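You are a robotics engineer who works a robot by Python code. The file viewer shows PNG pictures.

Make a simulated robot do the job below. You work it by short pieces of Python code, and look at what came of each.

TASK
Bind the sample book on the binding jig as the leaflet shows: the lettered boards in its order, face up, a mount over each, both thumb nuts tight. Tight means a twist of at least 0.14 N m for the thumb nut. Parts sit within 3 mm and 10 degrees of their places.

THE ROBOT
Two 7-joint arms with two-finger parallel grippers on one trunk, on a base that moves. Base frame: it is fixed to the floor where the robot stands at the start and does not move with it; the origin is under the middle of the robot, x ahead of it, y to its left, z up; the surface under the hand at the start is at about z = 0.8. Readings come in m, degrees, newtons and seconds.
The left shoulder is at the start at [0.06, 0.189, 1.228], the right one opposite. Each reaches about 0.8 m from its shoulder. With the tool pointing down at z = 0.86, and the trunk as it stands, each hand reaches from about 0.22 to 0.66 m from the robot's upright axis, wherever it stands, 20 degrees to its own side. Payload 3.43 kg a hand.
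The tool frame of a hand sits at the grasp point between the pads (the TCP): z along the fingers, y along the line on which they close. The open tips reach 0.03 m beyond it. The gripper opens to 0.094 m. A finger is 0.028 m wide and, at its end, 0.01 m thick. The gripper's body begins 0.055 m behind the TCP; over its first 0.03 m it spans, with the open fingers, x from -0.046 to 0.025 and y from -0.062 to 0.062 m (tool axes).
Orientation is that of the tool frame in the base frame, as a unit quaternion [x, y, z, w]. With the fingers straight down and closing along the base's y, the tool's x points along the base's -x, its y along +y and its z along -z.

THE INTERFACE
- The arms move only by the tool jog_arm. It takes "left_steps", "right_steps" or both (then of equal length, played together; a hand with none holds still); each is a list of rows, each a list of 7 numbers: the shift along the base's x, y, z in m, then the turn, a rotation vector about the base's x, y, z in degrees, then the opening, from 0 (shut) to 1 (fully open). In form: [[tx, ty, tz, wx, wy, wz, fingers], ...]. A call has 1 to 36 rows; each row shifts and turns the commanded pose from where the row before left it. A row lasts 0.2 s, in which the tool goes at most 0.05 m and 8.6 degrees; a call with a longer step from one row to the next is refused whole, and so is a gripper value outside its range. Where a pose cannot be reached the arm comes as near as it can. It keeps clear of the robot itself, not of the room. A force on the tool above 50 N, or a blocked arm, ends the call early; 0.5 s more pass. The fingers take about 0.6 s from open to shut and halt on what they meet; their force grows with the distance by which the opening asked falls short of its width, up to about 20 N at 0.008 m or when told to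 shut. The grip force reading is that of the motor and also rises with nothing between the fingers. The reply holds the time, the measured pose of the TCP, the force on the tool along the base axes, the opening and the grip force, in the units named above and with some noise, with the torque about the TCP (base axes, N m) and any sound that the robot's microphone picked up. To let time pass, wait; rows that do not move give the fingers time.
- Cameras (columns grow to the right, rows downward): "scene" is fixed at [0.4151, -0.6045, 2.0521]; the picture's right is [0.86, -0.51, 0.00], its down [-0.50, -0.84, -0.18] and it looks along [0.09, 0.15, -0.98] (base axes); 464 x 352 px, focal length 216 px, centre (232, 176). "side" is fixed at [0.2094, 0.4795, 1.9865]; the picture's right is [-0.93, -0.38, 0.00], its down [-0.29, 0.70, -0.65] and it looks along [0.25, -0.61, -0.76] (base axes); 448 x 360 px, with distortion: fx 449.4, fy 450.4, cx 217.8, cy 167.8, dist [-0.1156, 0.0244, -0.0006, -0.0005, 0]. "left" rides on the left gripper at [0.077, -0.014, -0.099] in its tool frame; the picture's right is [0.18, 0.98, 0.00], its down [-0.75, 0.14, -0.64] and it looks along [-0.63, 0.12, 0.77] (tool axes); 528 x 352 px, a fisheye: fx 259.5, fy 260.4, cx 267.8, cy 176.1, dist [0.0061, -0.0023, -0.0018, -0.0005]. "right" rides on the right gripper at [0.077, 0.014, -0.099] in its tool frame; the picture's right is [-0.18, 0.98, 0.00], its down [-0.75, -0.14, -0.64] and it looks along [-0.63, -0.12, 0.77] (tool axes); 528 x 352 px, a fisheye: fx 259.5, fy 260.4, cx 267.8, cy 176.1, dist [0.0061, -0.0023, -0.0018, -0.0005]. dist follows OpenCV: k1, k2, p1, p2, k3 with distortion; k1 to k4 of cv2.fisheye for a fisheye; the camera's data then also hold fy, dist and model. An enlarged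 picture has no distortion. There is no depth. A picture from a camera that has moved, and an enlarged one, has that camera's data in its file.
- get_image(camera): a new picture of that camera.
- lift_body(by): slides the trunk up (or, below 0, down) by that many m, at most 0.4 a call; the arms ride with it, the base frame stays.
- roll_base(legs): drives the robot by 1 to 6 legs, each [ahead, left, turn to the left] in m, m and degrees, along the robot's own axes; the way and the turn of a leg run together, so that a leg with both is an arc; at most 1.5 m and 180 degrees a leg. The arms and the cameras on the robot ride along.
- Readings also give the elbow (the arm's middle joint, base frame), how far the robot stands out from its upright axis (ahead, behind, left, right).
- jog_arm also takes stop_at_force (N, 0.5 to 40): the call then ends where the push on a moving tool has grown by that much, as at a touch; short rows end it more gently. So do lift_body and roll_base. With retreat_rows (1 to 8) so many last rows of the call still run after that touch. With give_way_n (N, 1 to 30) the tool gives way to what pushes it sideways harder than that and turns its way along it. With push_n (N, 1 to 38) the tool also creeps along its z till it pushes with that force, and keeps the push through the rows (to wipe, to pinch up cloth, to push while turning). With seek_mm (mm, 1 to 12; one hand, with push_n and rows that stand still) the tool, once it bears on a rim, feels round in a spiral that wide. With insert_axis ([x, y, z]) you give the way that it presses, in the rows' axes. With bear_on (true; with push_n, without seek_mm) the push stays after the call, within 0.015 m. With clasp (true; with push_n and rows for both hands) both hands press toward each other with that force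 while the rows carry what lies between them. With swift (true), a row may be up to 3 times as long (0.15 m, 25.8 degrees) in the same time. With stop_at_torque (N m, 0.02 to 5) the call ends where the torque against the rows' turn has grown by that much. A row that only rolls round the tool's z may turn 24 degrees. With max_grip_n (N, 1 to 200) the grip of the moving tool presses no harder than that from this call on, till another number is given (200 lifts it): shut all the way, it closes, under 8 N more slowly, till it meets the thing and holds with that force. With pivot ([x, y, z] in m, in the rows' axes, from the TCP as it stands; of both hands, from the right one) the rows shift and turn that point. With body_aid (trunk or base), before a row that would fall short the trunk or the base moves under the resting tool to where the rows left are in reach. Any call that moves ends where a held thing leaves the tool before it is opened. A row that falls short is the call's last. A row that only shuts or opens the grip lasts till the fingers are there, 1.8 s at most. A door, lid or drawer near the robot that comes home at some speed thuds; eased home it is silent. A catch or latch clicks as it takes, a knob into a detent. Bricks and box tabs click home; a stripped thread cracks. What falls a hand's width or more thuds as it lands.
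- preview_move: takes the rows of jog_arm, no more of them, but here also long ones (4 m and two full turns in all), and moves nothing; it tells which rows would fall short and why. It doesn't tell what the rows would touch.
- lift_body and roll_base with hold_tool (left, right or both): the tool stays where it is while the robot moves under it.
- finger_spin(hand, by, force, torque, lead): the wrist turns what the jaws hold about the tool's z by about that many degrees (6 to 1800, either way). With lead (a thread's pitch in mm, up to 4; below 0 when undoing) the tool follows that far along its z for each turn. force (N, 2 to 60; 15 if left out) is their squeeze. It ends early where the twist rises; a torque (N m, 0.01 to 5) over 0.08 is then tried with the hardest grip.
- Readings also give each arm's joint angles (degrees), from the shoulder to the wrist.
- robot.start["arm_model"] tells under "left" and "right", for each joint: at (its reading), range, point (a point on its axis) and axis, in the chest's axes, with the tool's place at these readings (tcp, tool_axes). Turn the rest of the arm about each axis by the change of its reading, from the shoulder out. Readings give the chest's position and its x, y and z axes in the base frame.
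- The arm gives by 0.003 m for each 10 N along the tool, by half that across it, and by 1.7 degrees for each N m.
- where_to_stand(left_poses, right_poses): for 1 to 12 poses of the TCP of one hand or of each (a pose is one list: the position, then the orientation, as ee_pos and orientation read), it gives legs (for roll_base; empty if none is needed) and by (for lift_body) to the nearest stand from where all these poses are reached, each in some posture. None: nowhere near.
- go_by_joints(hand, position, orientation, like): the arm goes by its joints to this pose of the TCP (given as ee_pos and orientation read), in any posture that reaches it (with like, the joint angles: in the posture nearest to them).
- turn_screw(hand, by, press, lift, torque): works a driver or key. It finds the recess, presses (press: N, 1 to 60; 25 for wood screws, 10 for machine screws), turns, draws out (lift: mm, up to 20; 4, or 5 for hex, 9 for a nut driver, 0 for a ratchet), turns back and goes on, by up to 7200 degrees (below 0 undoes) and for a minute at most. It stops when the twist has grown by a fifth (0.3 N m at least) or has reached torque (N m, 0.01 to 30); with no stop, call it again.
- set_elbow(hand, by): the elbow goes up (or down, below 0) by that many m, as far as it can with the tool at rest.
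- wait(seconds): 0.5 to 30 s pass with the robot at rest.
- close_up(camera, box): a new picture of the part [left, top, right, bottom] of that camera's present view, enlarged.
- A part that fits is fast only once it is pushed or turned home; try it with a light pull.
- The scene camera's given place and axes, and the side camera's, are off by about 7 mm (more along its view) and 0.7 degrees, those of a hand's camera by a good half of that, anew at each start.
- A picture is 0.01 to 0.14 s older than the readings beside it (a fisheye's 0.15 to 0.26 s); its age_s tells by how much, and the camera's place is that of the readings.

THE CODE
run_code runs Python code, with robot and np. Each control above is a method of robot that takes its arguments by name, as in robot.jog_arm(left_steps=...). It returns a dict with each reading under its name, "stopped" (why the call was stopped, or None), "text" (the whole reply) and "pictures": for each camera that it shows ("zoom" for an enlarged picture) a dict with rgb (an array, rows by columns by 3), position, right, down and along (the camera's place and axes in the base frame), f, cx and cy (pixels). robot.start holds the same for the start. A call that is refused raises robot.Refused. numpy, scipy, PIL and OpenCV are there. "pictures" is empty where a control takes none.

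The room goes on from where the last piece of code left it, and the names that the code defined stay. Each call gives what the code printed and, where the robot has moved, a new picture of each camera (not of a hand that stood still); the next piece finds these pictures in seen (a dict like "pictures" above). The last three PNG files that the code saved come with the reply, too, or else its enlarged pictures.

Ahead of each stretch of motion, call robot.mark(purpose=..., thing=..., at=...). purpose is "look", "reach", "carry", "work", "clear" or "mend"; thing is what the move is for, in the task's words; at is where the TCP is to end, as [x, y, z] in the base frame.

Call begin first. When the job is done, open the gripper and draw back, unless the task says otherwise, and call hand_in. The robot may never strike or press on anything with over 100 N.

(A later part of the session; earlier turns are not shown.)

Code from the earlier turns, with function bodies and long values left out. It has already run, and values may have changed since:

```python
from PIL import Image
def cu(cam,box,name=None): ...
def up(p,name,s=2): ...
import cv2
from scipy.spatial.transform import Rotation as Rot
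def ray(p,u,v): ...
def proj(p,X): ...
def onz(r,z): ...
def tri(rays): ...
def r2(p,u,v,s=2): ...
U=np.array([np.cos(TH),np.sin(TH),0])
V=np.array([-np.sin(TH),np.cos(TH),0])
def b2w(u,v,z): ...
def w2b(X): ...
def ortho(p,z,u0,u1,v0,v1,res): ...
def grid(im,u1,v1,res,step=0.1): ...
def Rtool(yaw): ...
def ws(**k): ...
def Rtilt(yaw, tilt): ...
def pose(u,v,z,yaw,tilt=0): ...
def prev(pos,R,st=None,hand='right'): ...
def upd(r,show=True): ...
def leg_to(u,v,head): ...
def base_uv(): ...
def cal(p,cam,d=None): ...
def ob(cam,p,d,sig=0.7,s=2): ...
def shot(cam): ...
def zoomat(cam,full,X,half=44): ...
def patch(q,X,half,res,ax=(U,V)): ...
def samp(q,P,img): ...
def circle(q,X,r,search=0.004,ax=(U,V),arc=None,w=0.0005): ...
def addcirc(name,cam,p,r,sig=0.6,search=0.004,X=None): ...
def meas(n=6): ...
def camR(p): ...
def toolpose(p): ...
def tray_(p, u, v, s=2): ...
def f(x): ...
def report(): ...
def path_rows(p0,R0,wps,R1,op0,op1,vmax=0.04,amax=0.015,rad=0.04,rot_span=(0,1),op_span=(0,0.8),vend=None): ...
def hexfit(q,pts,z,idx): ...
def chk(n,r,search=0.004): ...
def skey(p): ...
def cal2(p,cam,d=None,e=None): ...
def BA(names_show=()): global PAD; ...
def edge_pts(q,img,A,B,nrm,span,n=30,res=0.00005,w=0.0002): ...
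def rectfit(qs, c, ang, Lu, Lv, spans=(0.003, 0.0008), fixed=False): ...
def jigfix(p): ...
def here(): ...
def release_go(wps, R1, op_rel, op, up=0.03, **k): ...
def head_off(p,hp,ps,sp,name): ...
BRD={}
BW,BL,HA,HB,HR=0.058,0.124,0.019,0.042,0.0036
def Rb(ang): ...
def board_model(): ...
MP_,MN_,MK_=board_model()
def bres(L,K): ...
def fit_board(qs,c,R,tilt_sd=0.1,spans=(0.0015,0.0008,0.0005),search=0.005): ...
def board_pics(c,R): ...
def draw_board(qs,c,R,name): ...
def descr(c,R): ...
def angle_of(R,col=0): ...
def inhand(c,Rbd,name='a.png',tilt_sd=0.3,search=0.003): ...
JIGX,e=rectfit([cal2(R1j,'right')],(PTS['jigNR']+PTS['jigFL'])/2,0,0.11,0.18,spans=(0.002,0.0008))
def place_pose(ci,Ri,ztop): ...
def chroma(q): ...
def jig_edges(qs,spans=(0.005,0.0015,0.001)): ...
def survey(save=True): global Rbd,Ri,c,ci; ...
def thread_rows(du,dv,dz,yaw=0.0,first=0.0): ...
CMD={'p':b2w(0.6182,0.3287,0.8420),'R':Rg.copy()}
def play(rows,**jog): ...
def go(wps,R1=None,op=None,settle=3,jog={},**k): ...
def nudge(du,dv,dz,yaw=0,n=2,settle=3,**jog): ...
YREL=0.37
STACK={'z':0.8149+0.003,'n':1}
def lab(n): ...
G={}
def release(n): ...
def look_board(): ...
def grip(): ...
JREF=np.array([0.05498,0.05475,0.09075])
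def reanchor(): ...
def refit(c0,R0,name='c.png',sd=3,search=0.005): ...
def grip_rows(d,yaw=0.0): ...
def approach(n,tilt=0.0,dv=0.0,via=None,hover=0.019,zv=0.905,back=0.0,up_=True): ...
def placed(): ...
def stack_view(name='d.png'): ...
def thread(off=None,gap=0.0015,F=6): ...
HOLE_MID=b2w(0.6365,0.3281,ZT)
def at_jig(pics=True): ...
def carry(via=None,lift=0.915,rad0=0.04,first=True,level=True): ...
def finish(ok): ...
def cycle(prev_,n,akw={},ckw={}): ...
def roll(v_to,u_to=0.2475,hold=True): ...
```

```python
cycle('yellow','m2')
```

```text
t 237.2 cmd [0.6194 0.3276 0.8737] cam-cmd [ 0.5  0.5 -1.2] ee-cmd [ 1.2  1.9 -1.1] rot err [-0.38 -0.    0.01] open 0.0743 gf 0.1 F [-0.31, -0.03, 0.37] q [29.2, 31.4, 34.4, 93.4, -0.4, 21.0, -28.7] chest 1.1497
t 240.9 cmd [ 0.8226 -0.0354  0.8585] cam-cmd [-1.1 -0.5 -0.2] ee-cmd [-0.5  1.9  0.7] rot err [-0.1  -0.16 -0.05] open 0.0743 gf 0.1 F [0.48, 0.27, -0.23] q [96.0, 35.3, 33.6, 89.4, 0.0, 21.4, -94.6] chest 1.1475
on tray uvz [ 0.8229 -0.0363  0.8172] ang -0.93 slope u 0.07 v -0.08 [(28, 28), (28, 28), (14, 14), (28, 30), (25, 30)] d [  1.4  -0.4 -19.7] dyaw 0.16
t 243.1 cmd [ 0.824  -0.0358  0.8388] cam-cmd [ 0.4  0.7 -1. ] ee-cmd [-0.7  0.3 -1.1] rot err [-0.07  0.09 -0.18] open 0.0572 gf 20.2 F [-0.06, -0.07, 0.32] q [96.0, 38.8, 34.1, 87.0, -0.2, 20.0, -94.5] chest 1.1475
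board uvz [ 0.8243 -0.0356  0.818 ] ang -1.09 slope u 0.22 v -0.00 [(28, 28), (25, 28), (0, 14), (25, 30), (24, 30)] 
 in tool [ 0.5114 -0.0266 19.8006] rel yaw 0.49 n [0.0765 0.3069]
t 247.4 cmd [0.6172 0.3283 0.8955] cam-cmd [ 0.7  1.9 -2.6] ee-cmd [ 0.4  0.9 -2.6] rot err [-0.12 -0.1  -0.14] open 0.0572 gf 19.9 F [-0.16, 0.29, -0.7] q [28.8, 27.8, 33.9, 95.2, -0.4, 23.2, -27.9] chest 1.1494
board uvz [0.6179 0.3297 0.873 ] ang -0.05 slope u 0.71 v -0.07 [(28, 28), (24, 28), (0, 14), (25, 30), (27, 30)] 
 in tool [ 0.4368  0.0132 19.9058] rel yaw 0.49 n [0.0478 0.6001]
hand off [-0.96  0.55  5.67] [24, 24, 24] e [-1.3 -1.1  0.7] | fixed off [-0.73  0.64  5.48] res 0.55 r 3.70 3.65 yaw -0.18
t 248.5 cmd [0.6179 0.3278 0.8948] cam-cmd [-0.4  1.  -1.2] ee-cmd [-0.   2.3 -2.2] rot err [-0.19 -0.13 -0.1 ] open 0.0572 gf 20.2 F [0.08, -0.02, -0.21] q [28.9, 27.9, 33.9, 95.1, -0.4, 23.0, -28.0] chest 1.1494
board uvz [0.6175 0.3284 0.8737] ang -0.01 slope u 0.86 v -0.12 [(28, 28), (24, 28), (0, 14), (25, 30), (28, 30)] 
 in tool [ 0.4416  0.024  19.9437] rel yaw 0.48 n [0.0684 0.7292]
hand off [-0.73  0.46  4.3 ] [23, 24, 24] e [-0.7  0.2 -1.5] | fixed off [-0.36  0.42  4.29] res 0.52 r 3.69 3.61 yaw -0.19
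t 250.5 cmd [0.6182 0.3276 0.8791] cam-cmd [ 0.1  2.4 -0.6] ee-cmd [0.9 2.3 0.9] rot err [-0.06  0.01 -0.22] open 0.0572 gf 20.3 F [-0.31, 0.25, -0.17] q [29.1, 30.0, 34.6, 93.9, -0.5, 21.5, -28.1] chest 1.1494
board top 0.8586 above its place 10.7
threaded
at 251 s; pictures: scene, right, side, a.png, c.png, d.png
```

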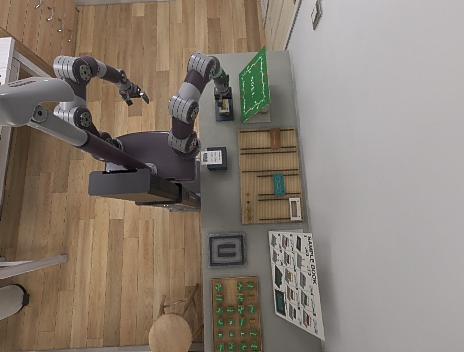

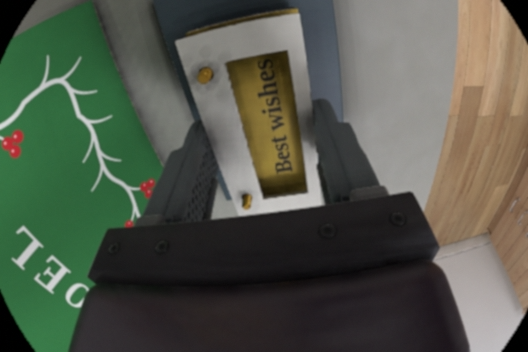

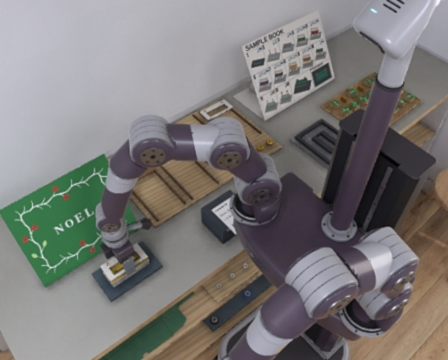

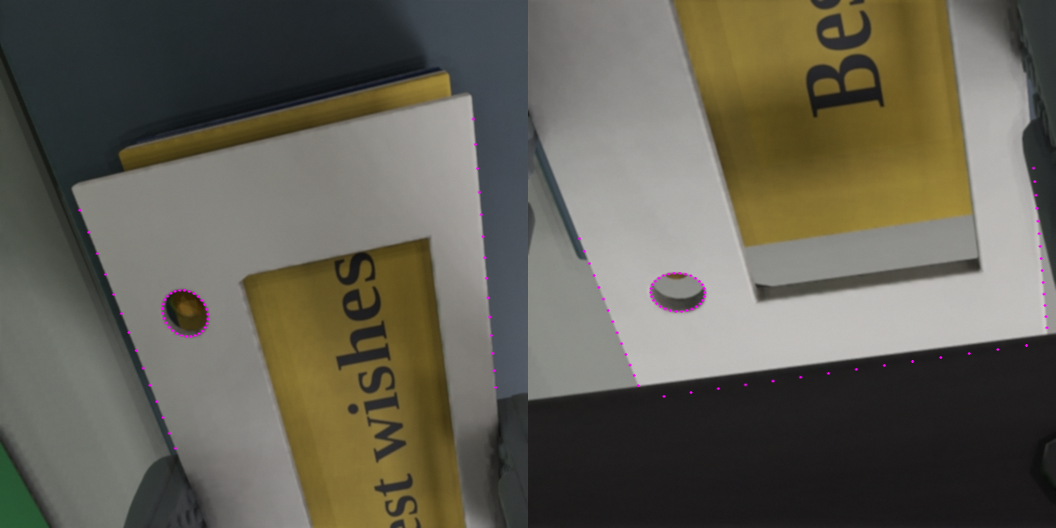

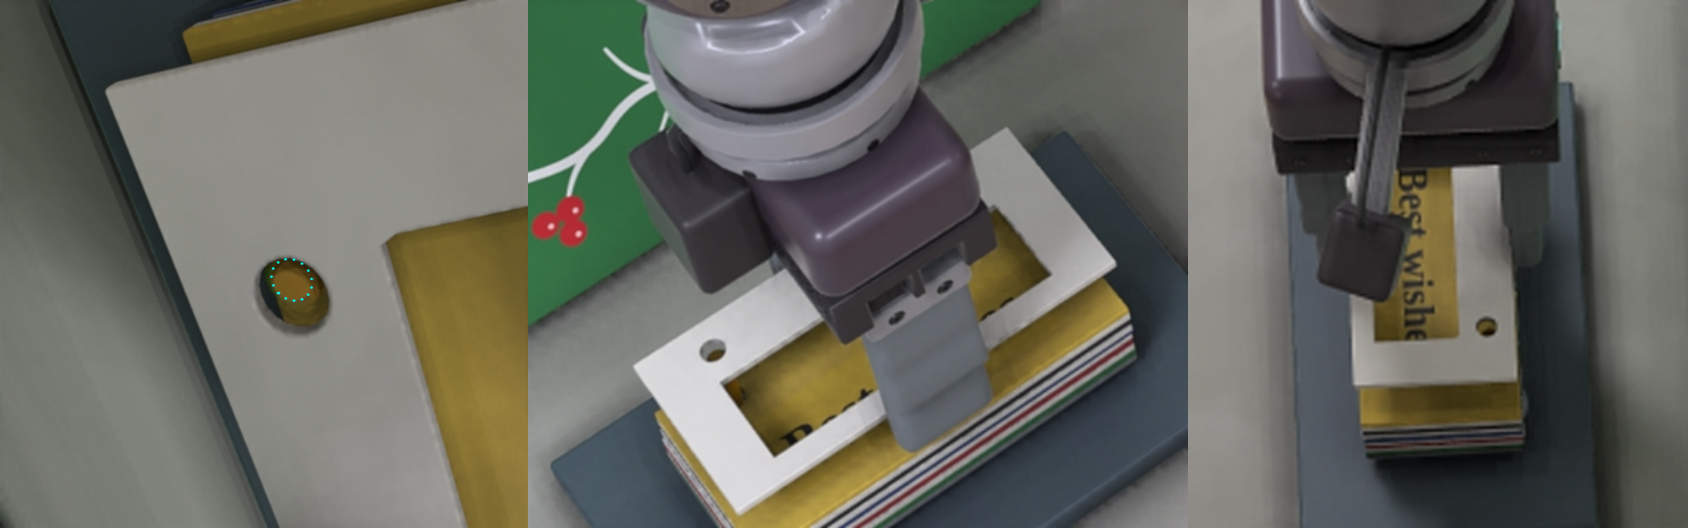

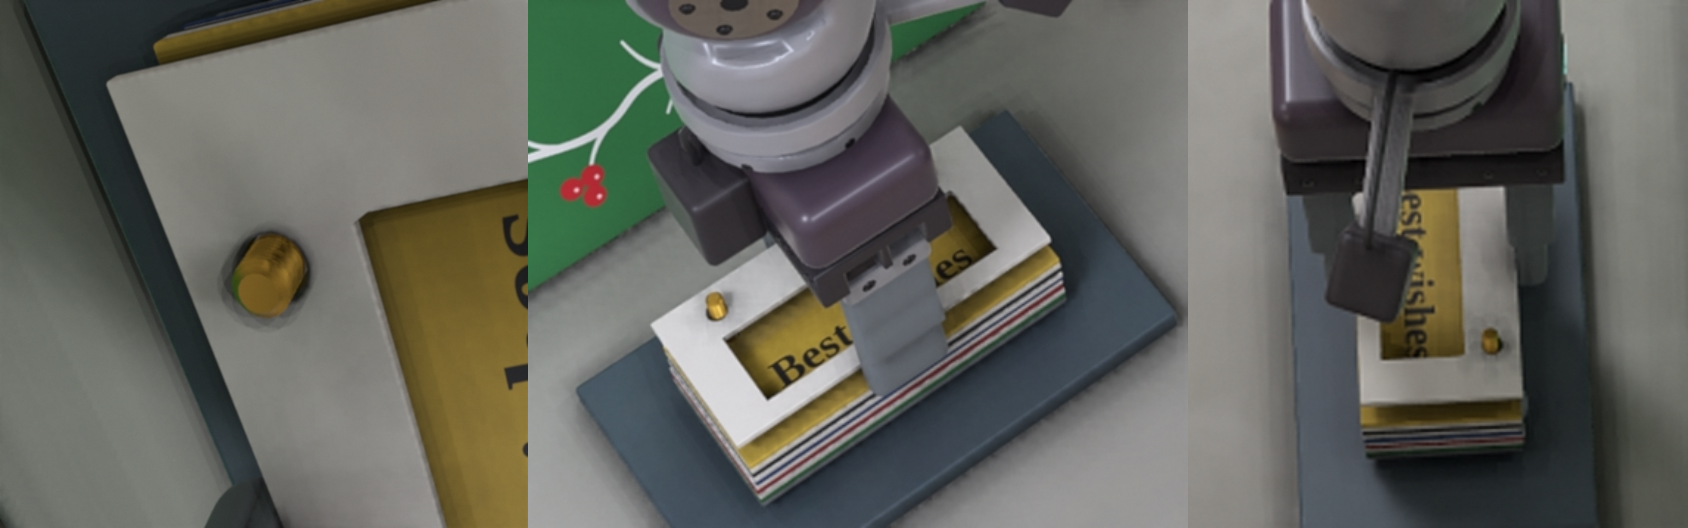

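```python
release('m2');placed()
ok=approach('brown',via=[b2w(0.67,0.11,0.922)]);Zs_k,Zc_k=stack_view('e.png');print(ok,STACK)
```

```text
t 251.2 cmd [0.6182 0.3276 0.8791] cam-cmd [-0.2  2.3 -0.7] ee-cmd [0.4 2.1 0.9] rot err [-0.12  0.05 -0.22] open 0.074 gf 0.0 F [-0.02, -0.04, -0.05] q [29.0, 30.1, 34.5, 93.9, -0.4, 21.6, -28.1] chest 1.1494
t 254.9 cmd [0.9128 0.1037 0.8585] cam-cmd [ 1.5 -0.2 -1. ] ee-cmd [1.3 1.1 0.1] rot err [-0.21  0.06  0.13] open 0.074 gf 0.0 F [0.02, 0.12, -0.04] q [78.2, 52.7, 22.0, 66.5, -0.2, 38.8, -76.6] chest 1.1493
on tray uvz [0.9135 0.1036 0.8158] ang -1.00 slope u 0.05 v 0.13 [(27, 28), (28, 28), (14, 14), (27, 30), (24, 30)] d [ -0.8   0.1 -20.3] dyaw 0.09
True {'z': 0.8479, 'n': 11}
at 255 s; pictures: scene, right, side, a.png, e.png
```

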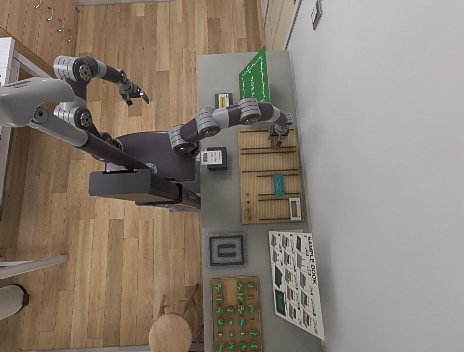

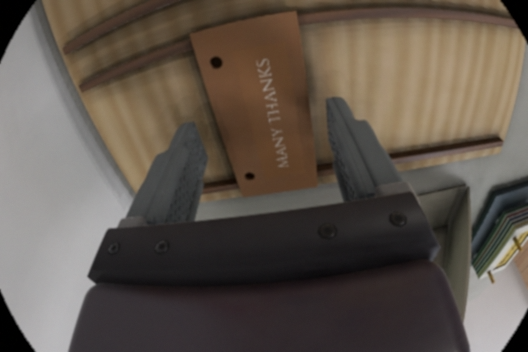

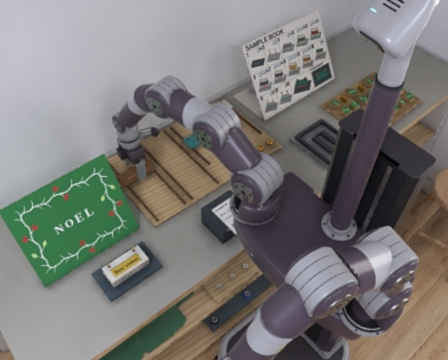

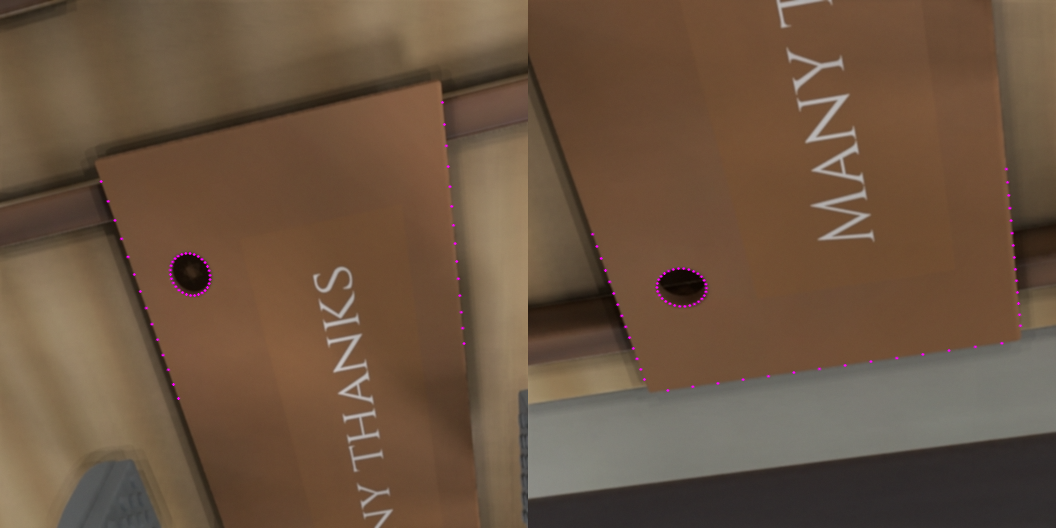

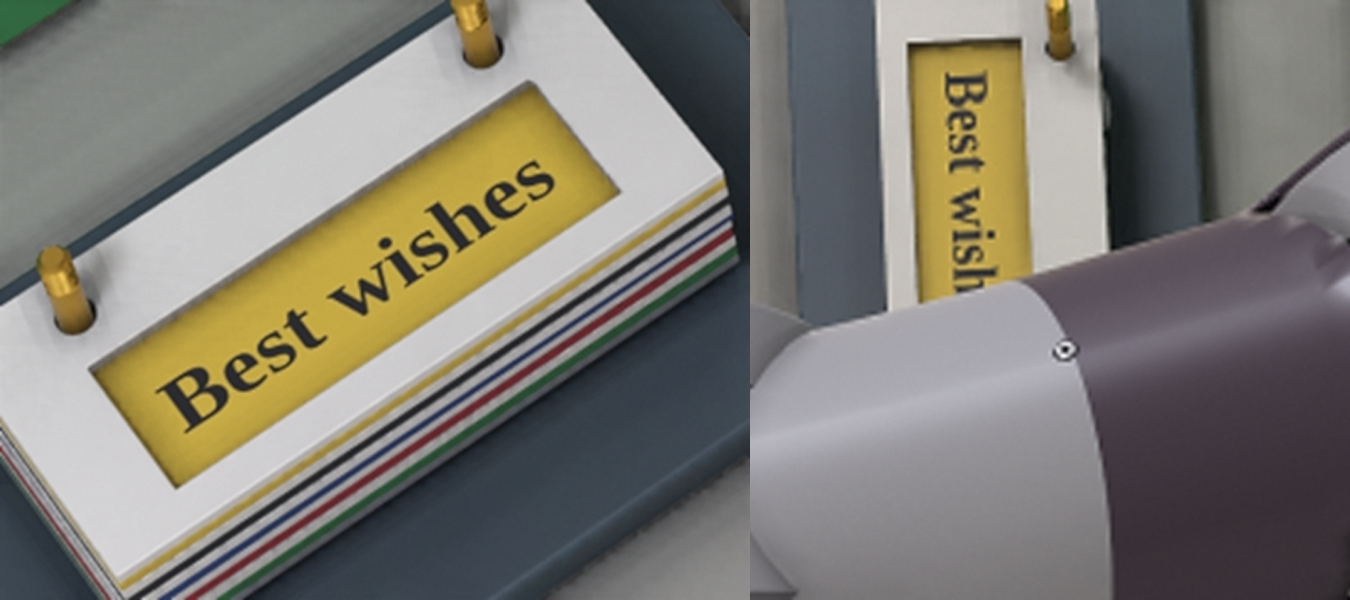

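```python
qs=[cal(cu('side',[100,240,160,290]),'side')]
c,Rbd,good=fit_board(qs,np.r_[HOLE_MID[:2],STACK['z']]-U*HA,Rb(0),search=0.002);print(descr(c,Rbd),good)
for nm,vv in (('R',-0.042),('L',0.042)):
    h=circle(qs[0],np.r_[HOLE_MID[:2],STACK['z']]+V*vv,HR,0.002,arc=(90,270));print(nm,w2b(h[0]),h[1:])
if grip() and G['ci'][2]<0.023:
    ok=carry(via=[b2w(0.67,0.11,0.922)]);print(ok)
    print('threaded' if finish(ok) else 'NOT threaded')
```

```text
uvz [0.6171 0.3287 0.847 ] ang 0.06 slope u 2.56 v 0.27 [(25, 28), (28, 28), (11, 14), (10, 30), (16, 30)]
R [0.6362 0.2868 0.8479] (np.float64(0.0036809033351960984), np.float64(4.0193632821341525e-05))
L [0.6364 0.3707 0.8479] (np.float64(0.0036936181673133625), np.float64(4.301664423373242e-05))
t 257.2 cmd [0.912  0.1038 0.8382] cam-cmd [ 2.2 -0.3  1. ] ee-cmd [2.  0.8 0.1] rot err [-0.16  0.05  0.14] open 0.0569 gf 20.0 F [0.32, 0.58, 0.94] q [78.2, 55.5, 22.3, 64.9, -0.3, 37.3, -76.6] chest 1.1493
board uvz [0.9143 0.1029 0.8192] ang -1.04 slope u 0.25 v 0.15 [(28, 28), (26, 28), (0, 14), (26, 30), (26, 30)] 
 in tool [ 0.5207 -0.0606 19.969 ] rel yaw 0.41 n [0.3155 0.299 ]
t 261.7 cmd [0.6171 0.3283 0.8956] cam-cmd [ 0.1  0.5 -1. ] ee-cmd [ 0.6  2.4 -0.1] rot err [-0.15 -0.17 -0.3 ] open 0.0569 gf 19.9 F [0.25, -0.21, -0.58] q [28.8, 27.1, 34.8, 94.6, -0.5, 23.5, -27.9] chest 1.1496
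board uvz [0.6173 0.3283 0.8745] ang -0.21 slope u 1.14 v 0.17 [(22, 28), (23, 28), (0, 14), (18, 30), (25, 30)] 
 in tool [ 0.4888  0.0095 20.1182] rel yaw 0.40 n [0.3257 0.9644]
hand off [-0.51  1.06  6.8 ] [24, 24, 24] e [-0.3  1.   0.2] | fixed off [-0.35  0.82  6.71] res 0.24 r 3.67 3.59 yaw -0.32
True
t 262.8 cmd [0.6175 0.3275 0.8939] cam-cmd [-0.9  0.9 -0.6] ee-cmd [ 1.3  2.1 -0.2] rot err [-0.12 -0.1  -0.15] open 0.0569 gf 19.9 F [-0.37, 0.01, -0.22] q [29.0, 27.3, 34.9, 94.5, -0.5, 23.2, -28.5] chest 1.1496
board uvz [0.6166 0.3279 0.8731] ang 0.27 slope u 1.16 v 0.21 [(28, 28), (23, 28), (0, 14), (20, 30), (28, 30)] 
 in tool [ 0.5132  0.0246 20.118 ] rel yaw 0.40 n [0.3405 1.0567]
hand off [-0.14 -0.1   4.77] [23, 24, 24] e [ 0.8  0.  -0.5] | fixed off [-0.13  0.29  3.67] res 0.03 r 3.65 3.03 yaw 0.18
t 264.6 cmd [0.6176 0.3275 0.8808] cam-cmd [ 1.1  0.  -1.4] ee-cmd [ 1.5  1.7 -0.7] rot err [-0.15 -0.25 -0.18] open 0.0569 gf 20.3 F [-0.04, -0.42, -0.51] q [28.9, 29.1, 35.6, 93.6, -0.5, 21.7, -28.4] chest 1.1496
board top 0.8594 above its place 8.5
threaded
at 265 s; pictures: scene, right, side, a.png, c.png, d.png
```

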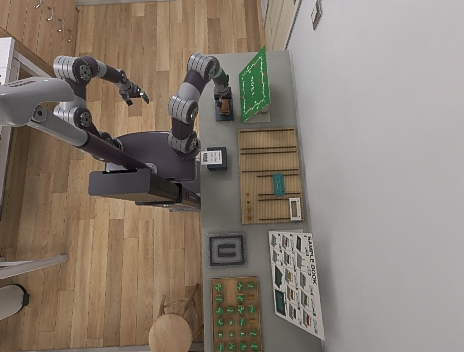

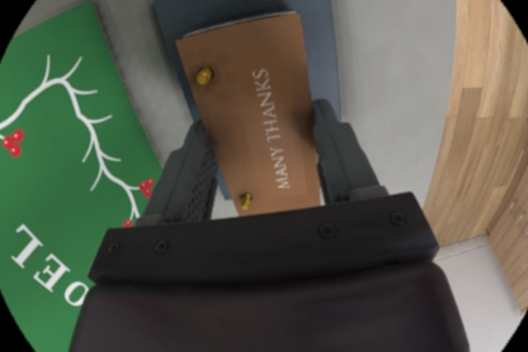

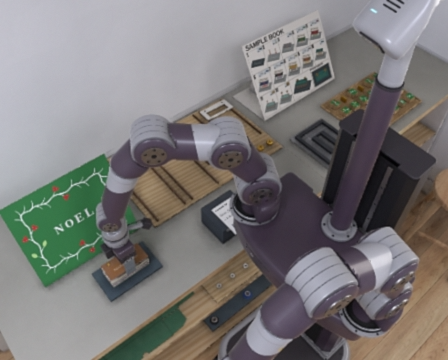

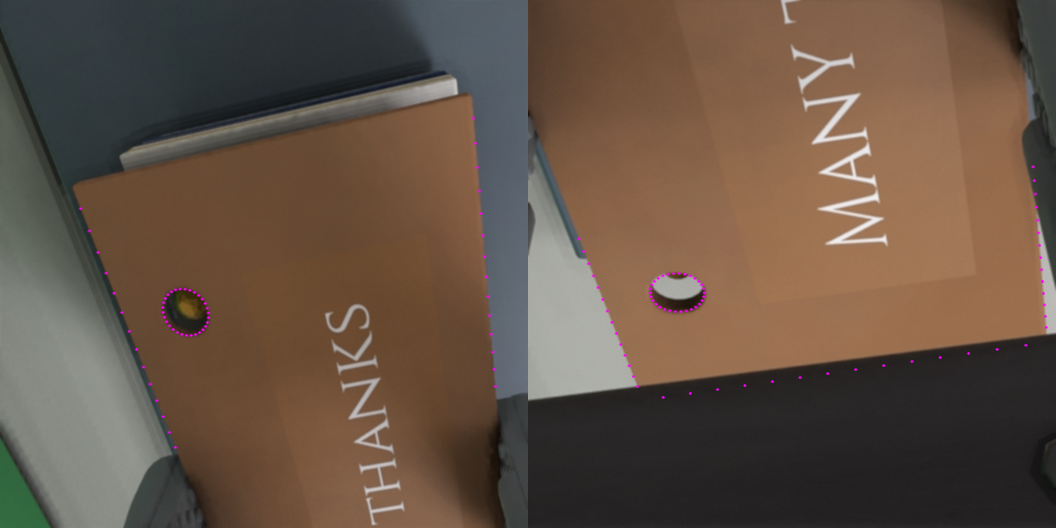

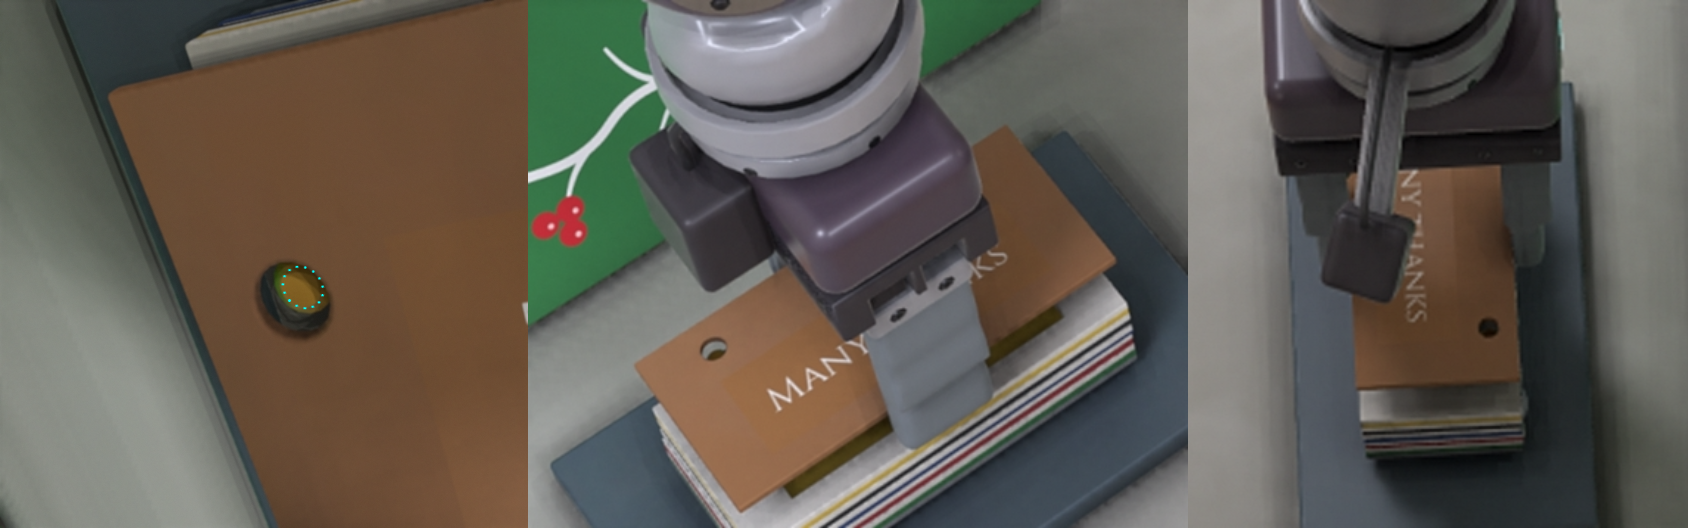

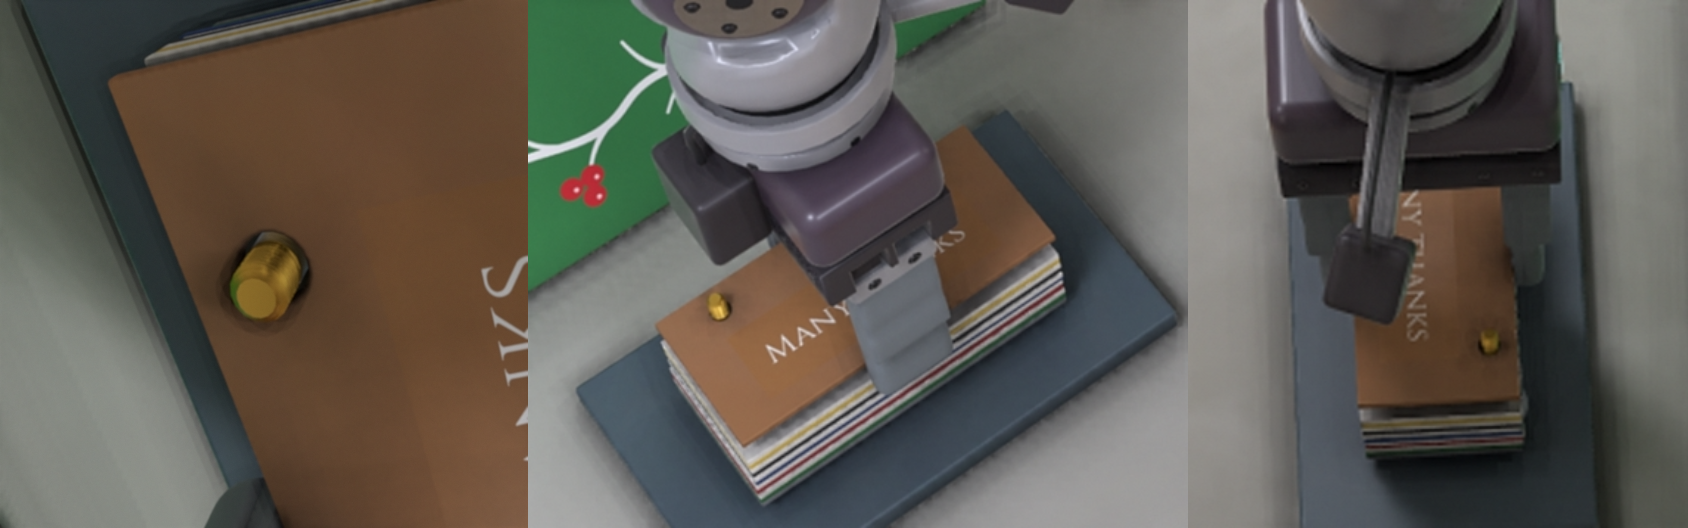

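```python
release('brown');placed()
x=BRD['m6'];print(x)
Rw=Rot.from_rotvec(-V*np.radians(2.0)).as_matrix()@Rtool(-90-YREL+np.degrees(x[2]))
robot.mark(purpose='reach',thing=lab('m6'),at=list(map(float,b2w(x[0],x[1]+0.012,0.84))))
go([np.r_[CMD['p'][:2],0.922],b2w(0.67,0.12,0.922),b2w(0.92,-0.02,0.915)],Rw,rad=[0.03,0.08],rot_span=(0.15,0.9),settle=0)
roll(-0.295,hold=False)
stack_view('e.png')
```

```text
t 265.2 cmd [0.6176 0.3275 0.8808] cam-cmd [ 1.   0.4 -1.5] ee-cmd [ 1.5  2.2 -0.8] rot err [-0.2  -0.21 -0.19] open 0.074 gf 0.0 F [0.1, -0.01, -0.14] q [28.9, 29.2, 35.6, 93.5, -0.5, 21.8, -28.4] chest 1.1496
[ 0.9968 -0.3167 -0.0225  0.0597  0.1241]
t 269.0 cmd [ 0.92  -0.02   0.915] cam-cmd [ 0.  -0.8  0.5] ee-cmd [0.4 1.  0.1] rot err [-0.18 -0.13 -0.1 ] open 0.074 gf 0.1 F [-0.8, -0.3, -0.5] q [92.9, 43.1, 22.4, 72.6, -0.2, 39.7, -91.1] chest 1.1492
[-0.23906389536553493, 0.0, 0.0]
None (array([ 0.2501, -0.2881]), np.float64(90.0)) [92.9, 43.1, 22.5, 72.6, -0.2, 39.6, -91.0]
cam-cmd [  -0.1908 -235.2933   -0.2305] ee-cmd [  -0.0522 -235.7464   -0.1   ] rot [-0.2404  0.0145 -0.2007]
anchor [ 0.9199 -0.2555  0.9148]
at 271 s; pictures: scene, right, left, side, e.png
```

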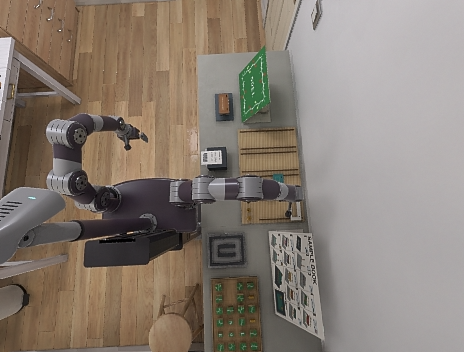

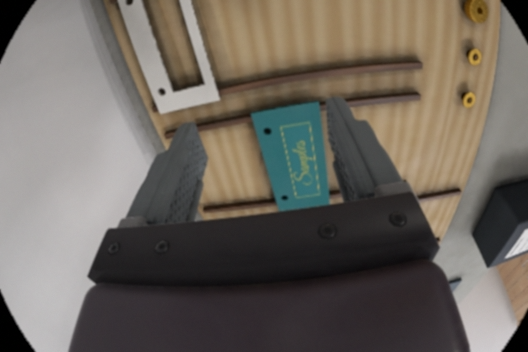

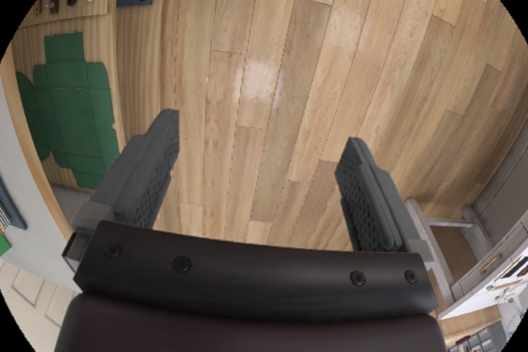

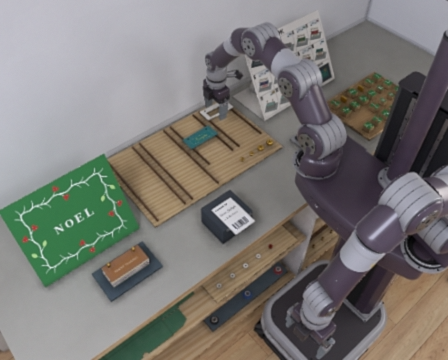

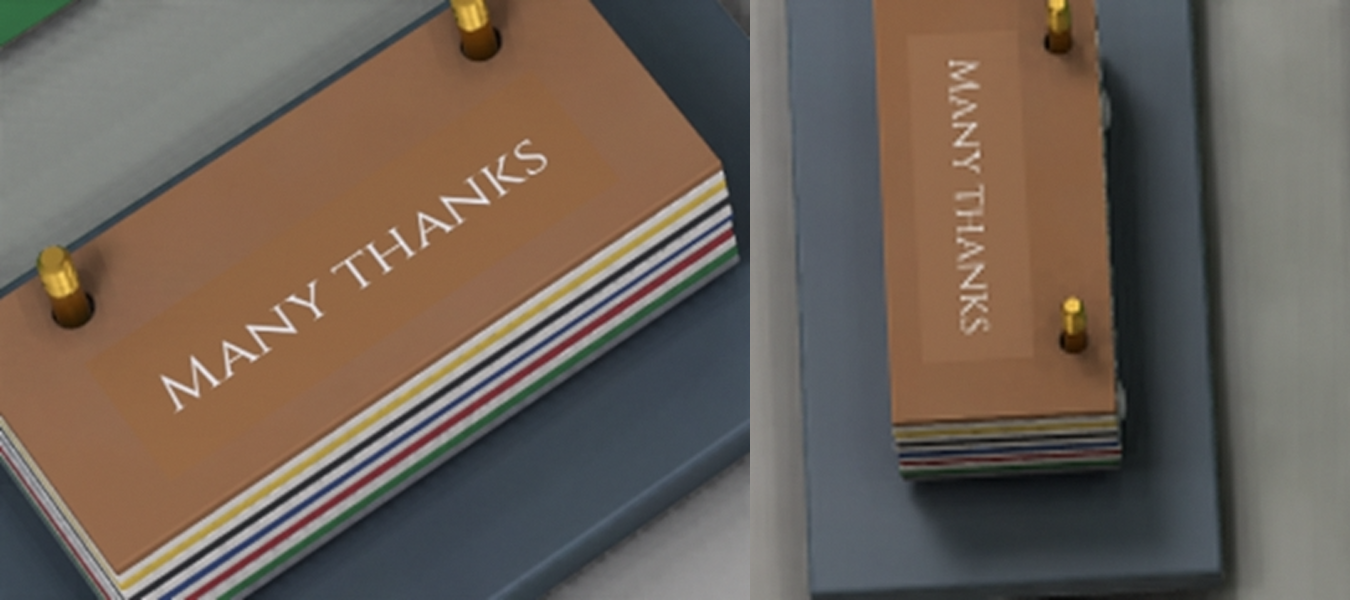

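```python
print(JIGX,JREF)
p=cu('scene',[262,185,318,245]);q=cal(p,'scene');im=np.ascontiguousarray(p['rgb']).copy()
for vv in (-0.40,-0.41,-0.42,-0.43):
    for u_,v_ in proj(q,np.array([b2w(uu,vv,0.94) for uu in np.linspace(0.95,1.02,8)])): cv2.circle(im,(int(u_),int(v_)),1,(255,0,255),-1)
Image.fromarray(im).resize((im.shape[1]*2,im.shape[0]*2)).save('a.png')
p=cu('side',[205,40,285,125],'b.png')
```

```text
[0.6174 0.3288 0.0014 0.1101 0.1793] [0.055  0.0548 0.0907]
at 271 s; pictures: a.png, b.png
```

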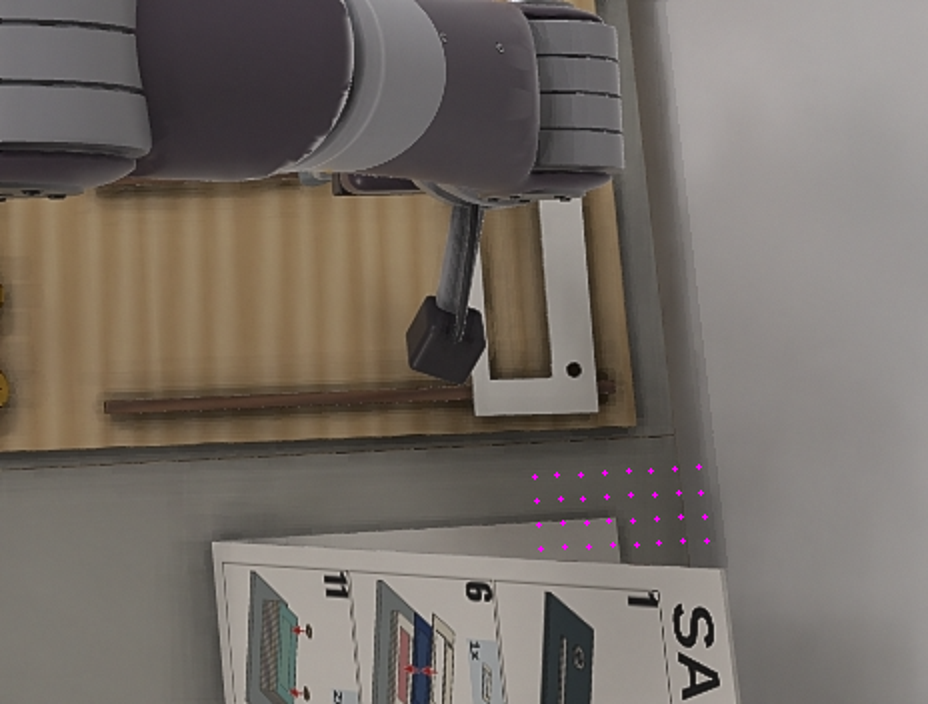

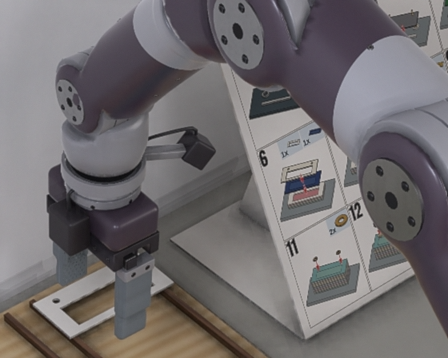

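```python
ok=approach('m6',tilt=2.0,dv=0.004,via=[],up_=False,back=0.02,zv=0.895);print(ok)
if ok:
    print(grip(),G['ci'])
```

```text
t 273.0 cmd [ 0.9962 -0.3127  0.8585] cam-cmd [0.7 0.7 0.1] ee-cmd [ 1.6  0.7 -0.1] rot err [ 0.02 -0.   -0.22] open 0.074 gf 0.1 F [0.3, 0.19, -0.11] q [98.4, 72.0, 9.1, 43.0, 0.3, 53.7, -96.8] chest 1.1496
on tray uvz [ 0.9969 -0.314   0.8144] ang -1.26 slope u -0.01 v 1.40 [(2, 28), (16, 28), (13, 14), (3, 30), (3, 30)] d [ -0.6   1.9 -22.7] dyaw 0.25
False
at 273 s; pictures: scene, right, side, a.png
```

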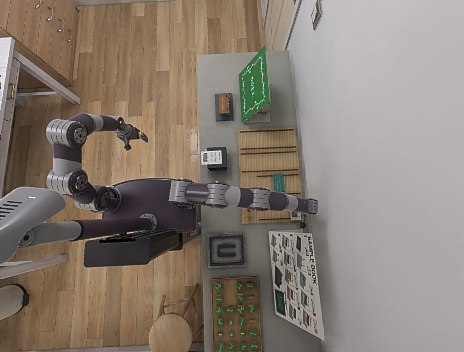

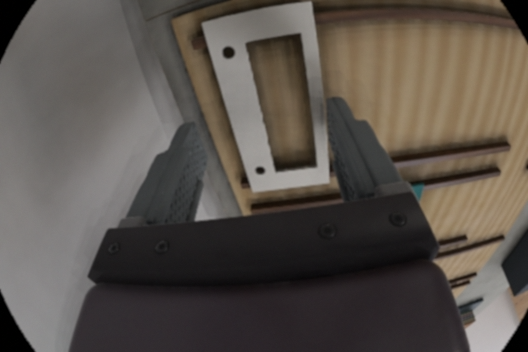

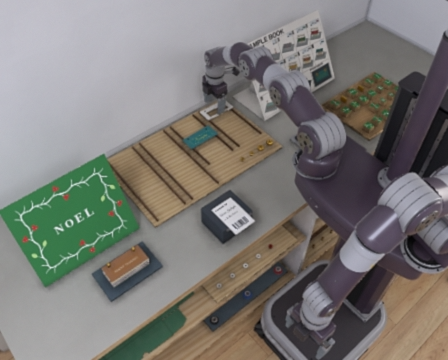

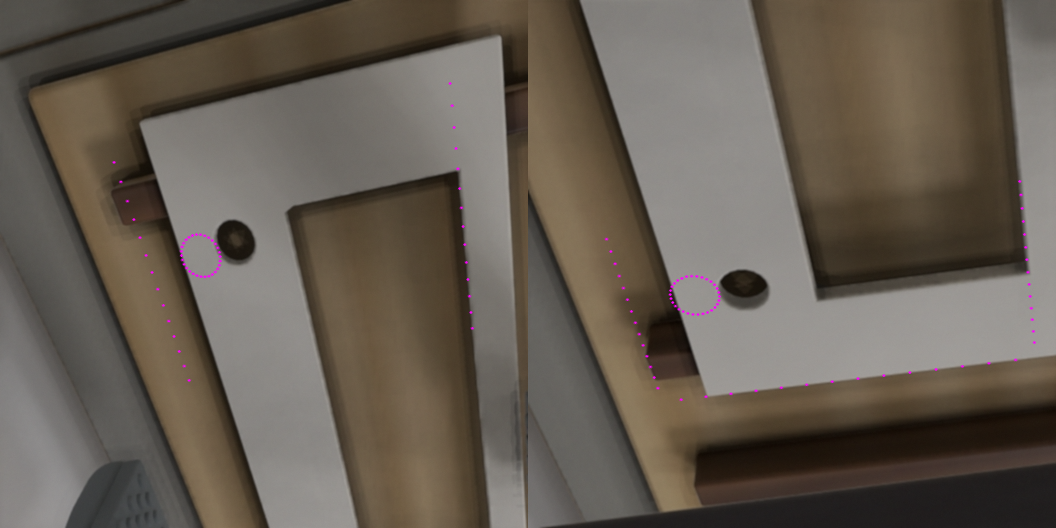

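```python
old=BRD['m6'].copy()
BRD['m6'][0]-=0.007
print(look_board())
q=cal(cu('scene',[280,190,312,226]),'scene')
c=G['c'];Rbd=G['Rbd']
h=circle(q,c+Rbd@[HA,-HB,0],HR,0.008,w=0.0008);print('scene hole',w2b(h[0]),h[1:], 'hand', w2b(c+Rbd@[HA,-HB,0]))
im=np.ascontiguousarray(q['rgb']).copy()
for u_,v_ in proj(q,c+MP_@Rbd.T): cv2.circle(im,(int(u_),int(v_)),1,(255,0,255),-1)
Image.fromarray(im).resize((im.shape[1]*2,im.shape[0]*2)).save('b.png')
```

```text
on tray uvz [ 0.989  -0.3157  0.818 ] ang -1.28 slope u 0.05 v 0.10 [(28, 28), (28, 28), (14, 14), (25, 30), (26, 30)] d [ -8.5   0.2 -19.2] dyaw 0.23
False
scene hole [ 1.0071 -0.3588  0.8179] (np.float64(0.003435851495908813), np.float64(8.877477374063908e-05)) hand [ 1.007  -0.3581  0.8179]
at 273 s; pictures: a.png, b.png
```

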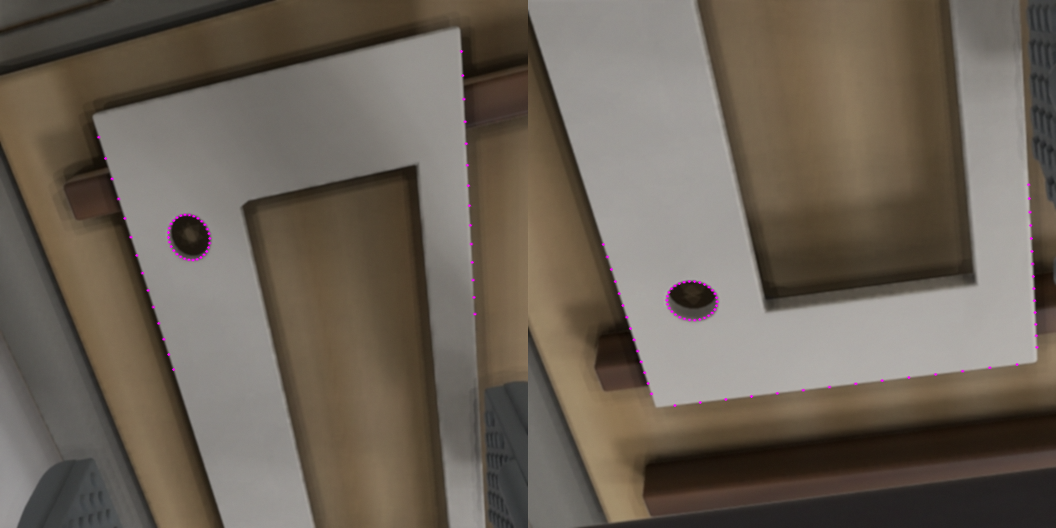

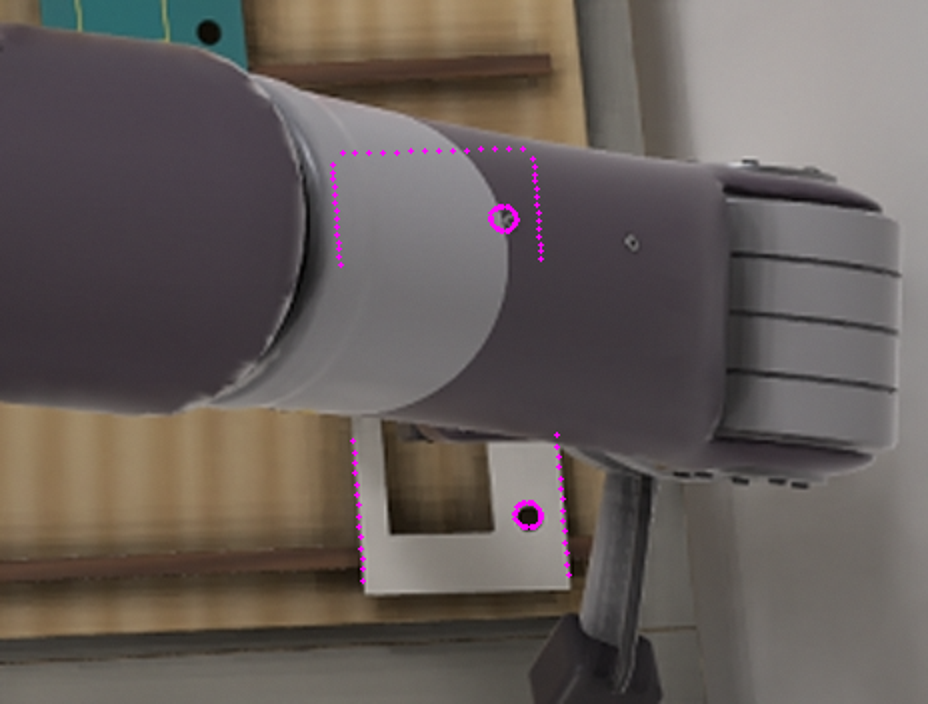

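```python
rows=grip_rows(G['d'],0.0);print(np.round(np.cumsum([w2b(np.array(r[:3])) for r in rows],0)*1000,1),[r[6] for r in rows])
cum=np.cumsum([w2b(np.array(r[:3])) for r in rows],0)
safe=all((abs(c[0]-w2b(G['d'])[0])<0.004) or c[2]>-0.007 for c in cum)
if safe: print(grip(),G['ci'])
```

```text
[[ -6.8   0.2  -5.8]
 [ -8.5   0.2 -14.4]
 [ -8.5   0.2 -19.2]
 [ -8.5   0.2 -19.2]
 [ -8.5   0.2 -19.2]
 [ -8.5   0.2 -19.2]] [0.7872340425531914, 0.7872340425531914, 0.7872340425531914, 0.7272340425531914, 0.45, 0.45]
t 275.3 cmd [ 0.9877 -0.3125  0.8393] cam-cmd [ 0.3 -0.4 -0.7] ee-cmd [ 0.6  0.8 -0.9] rot err [-0.04  0.15 -0.17] open 0.0569 gf 19.5 F [0.15, 0.12, 0.16] q [98.5, 71.9, 11.1, 44.7, 0.3, 50.3, -97.0] chest 1.1496
board uvz [ 0.9886 -0.3163  0.8177] ang -1.84 slope u 0.34 v -0.07 [(28, 28), (25, 28), (14, 14), (25, 30), (25, 30)] 
 in tool [ 3.4192 -0.0835 20.9425] rel yaw -0.01 n [-0.0817 -1.5143]
True [ 0.0034 -0.0001  0.0209]
at 275 s; pictures: scene, right, side, b.png
```

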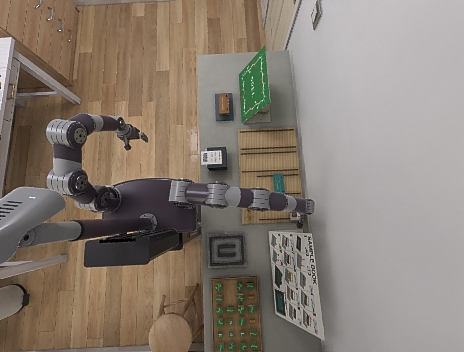

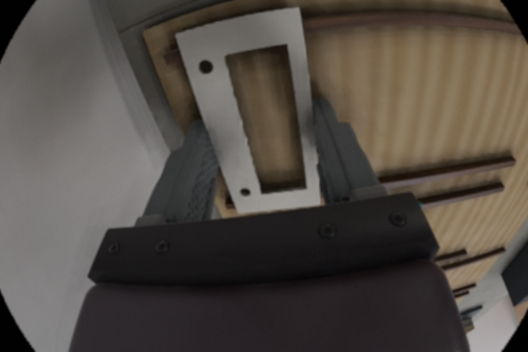

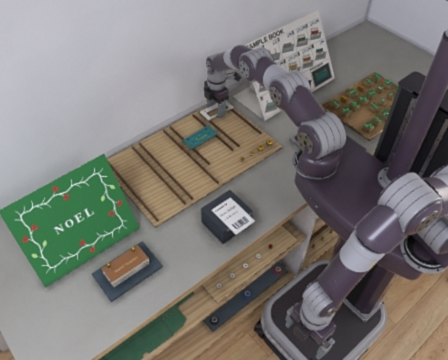

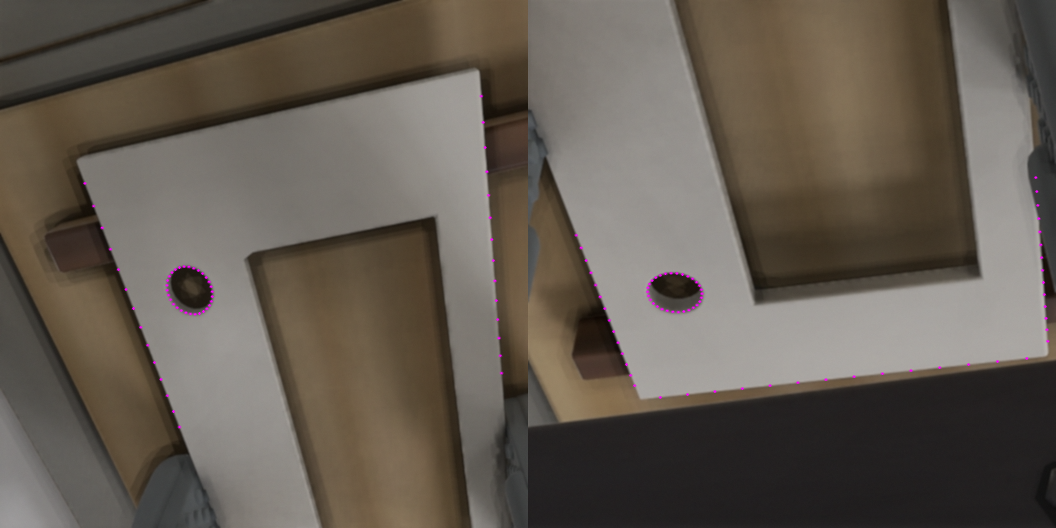

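```python
robot.mark(purpose='carry',thing=lab('m6'),at=list(map(float,b2w(0.6175,0.332,0.884))))
go([np.r_[CMD['p'][:2],0.885],b2w(0.94,-0.27,0.915),b2w(0.88,-0.21,0.922)],rad=[0.02,0.04],vmax=0.036,amax=0.009,settle=0)
roll(-0.197,hold=False)
ok=carry(via=[b2w(0.67,0.13,0.922)],first=False);print(ok,STACK)
```

```text
t 277.7 cmd [ 0.88  -0.21   0.922] cam-cmd [0.4 1.  0.1] ee-cmd [ 1.4 -0.  -0.2] rot err [-0.11  0.18 -0.21] open 0.0569 gf 19.7 F [-0.2, -1.0, -0.2] q [87.2, 34.6, 27.2, 81.7, -0.4, 34.6, -85.2] chest 1.1496
[0.09100485449119083, 0.0025828938362397386, 0.0]
None (array([ 0.2473, -0.2017]), np.float64(89.6)) [87.2, 34.6, 27.3, 81.7, -0.4, 34.6, -85.1]
cam-cmd [-3.1073 93.7437 -0.3382] ee-cmd [-3.0443 95.3904 -1.    ] rot [-0.1367  0.2433 -0.2741]
anchor [ 0.8769 -0.1154  0.9213]
t 283.7 cmd [0.6164 0.3312 0.8965] cam-cmd [ 0.5 -1.5 -0.1] ee-cmd [ 0.7 -0.2 -0.3] rot err [-0.21  0.01 -0.2 ] open 0.0569 gf 20.1 F [0.35, 0.4, -0.4] q [20.2, 49.8, 21.1, 64.5, -2.8, 44.0, -18.3] chest 1.1499
board uvz [0.6176 0.3262 0.8755] ang -0.04 slope u 0.39 v -0.16 [(28, 28), (19, 23), (14, 14), (24, 30), (27, 30)] 
 in tool [ 3.4298 -0.0596 20.9563] rel yaw 0.05 n [-0.0119 -1.5986]
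hand off [-1.14 -1.51  7.25] [21, 24, 24] e [-1.3  0.4 -0.1] | fixed off [-0.99 -1.25  6.99] res 0.52 r 3.59 3.65 yaw -0.15
True {'z': 0.8509, 'n': 12}
at 284 s; pictures: scene, right, left, side, a.png, c.png
```

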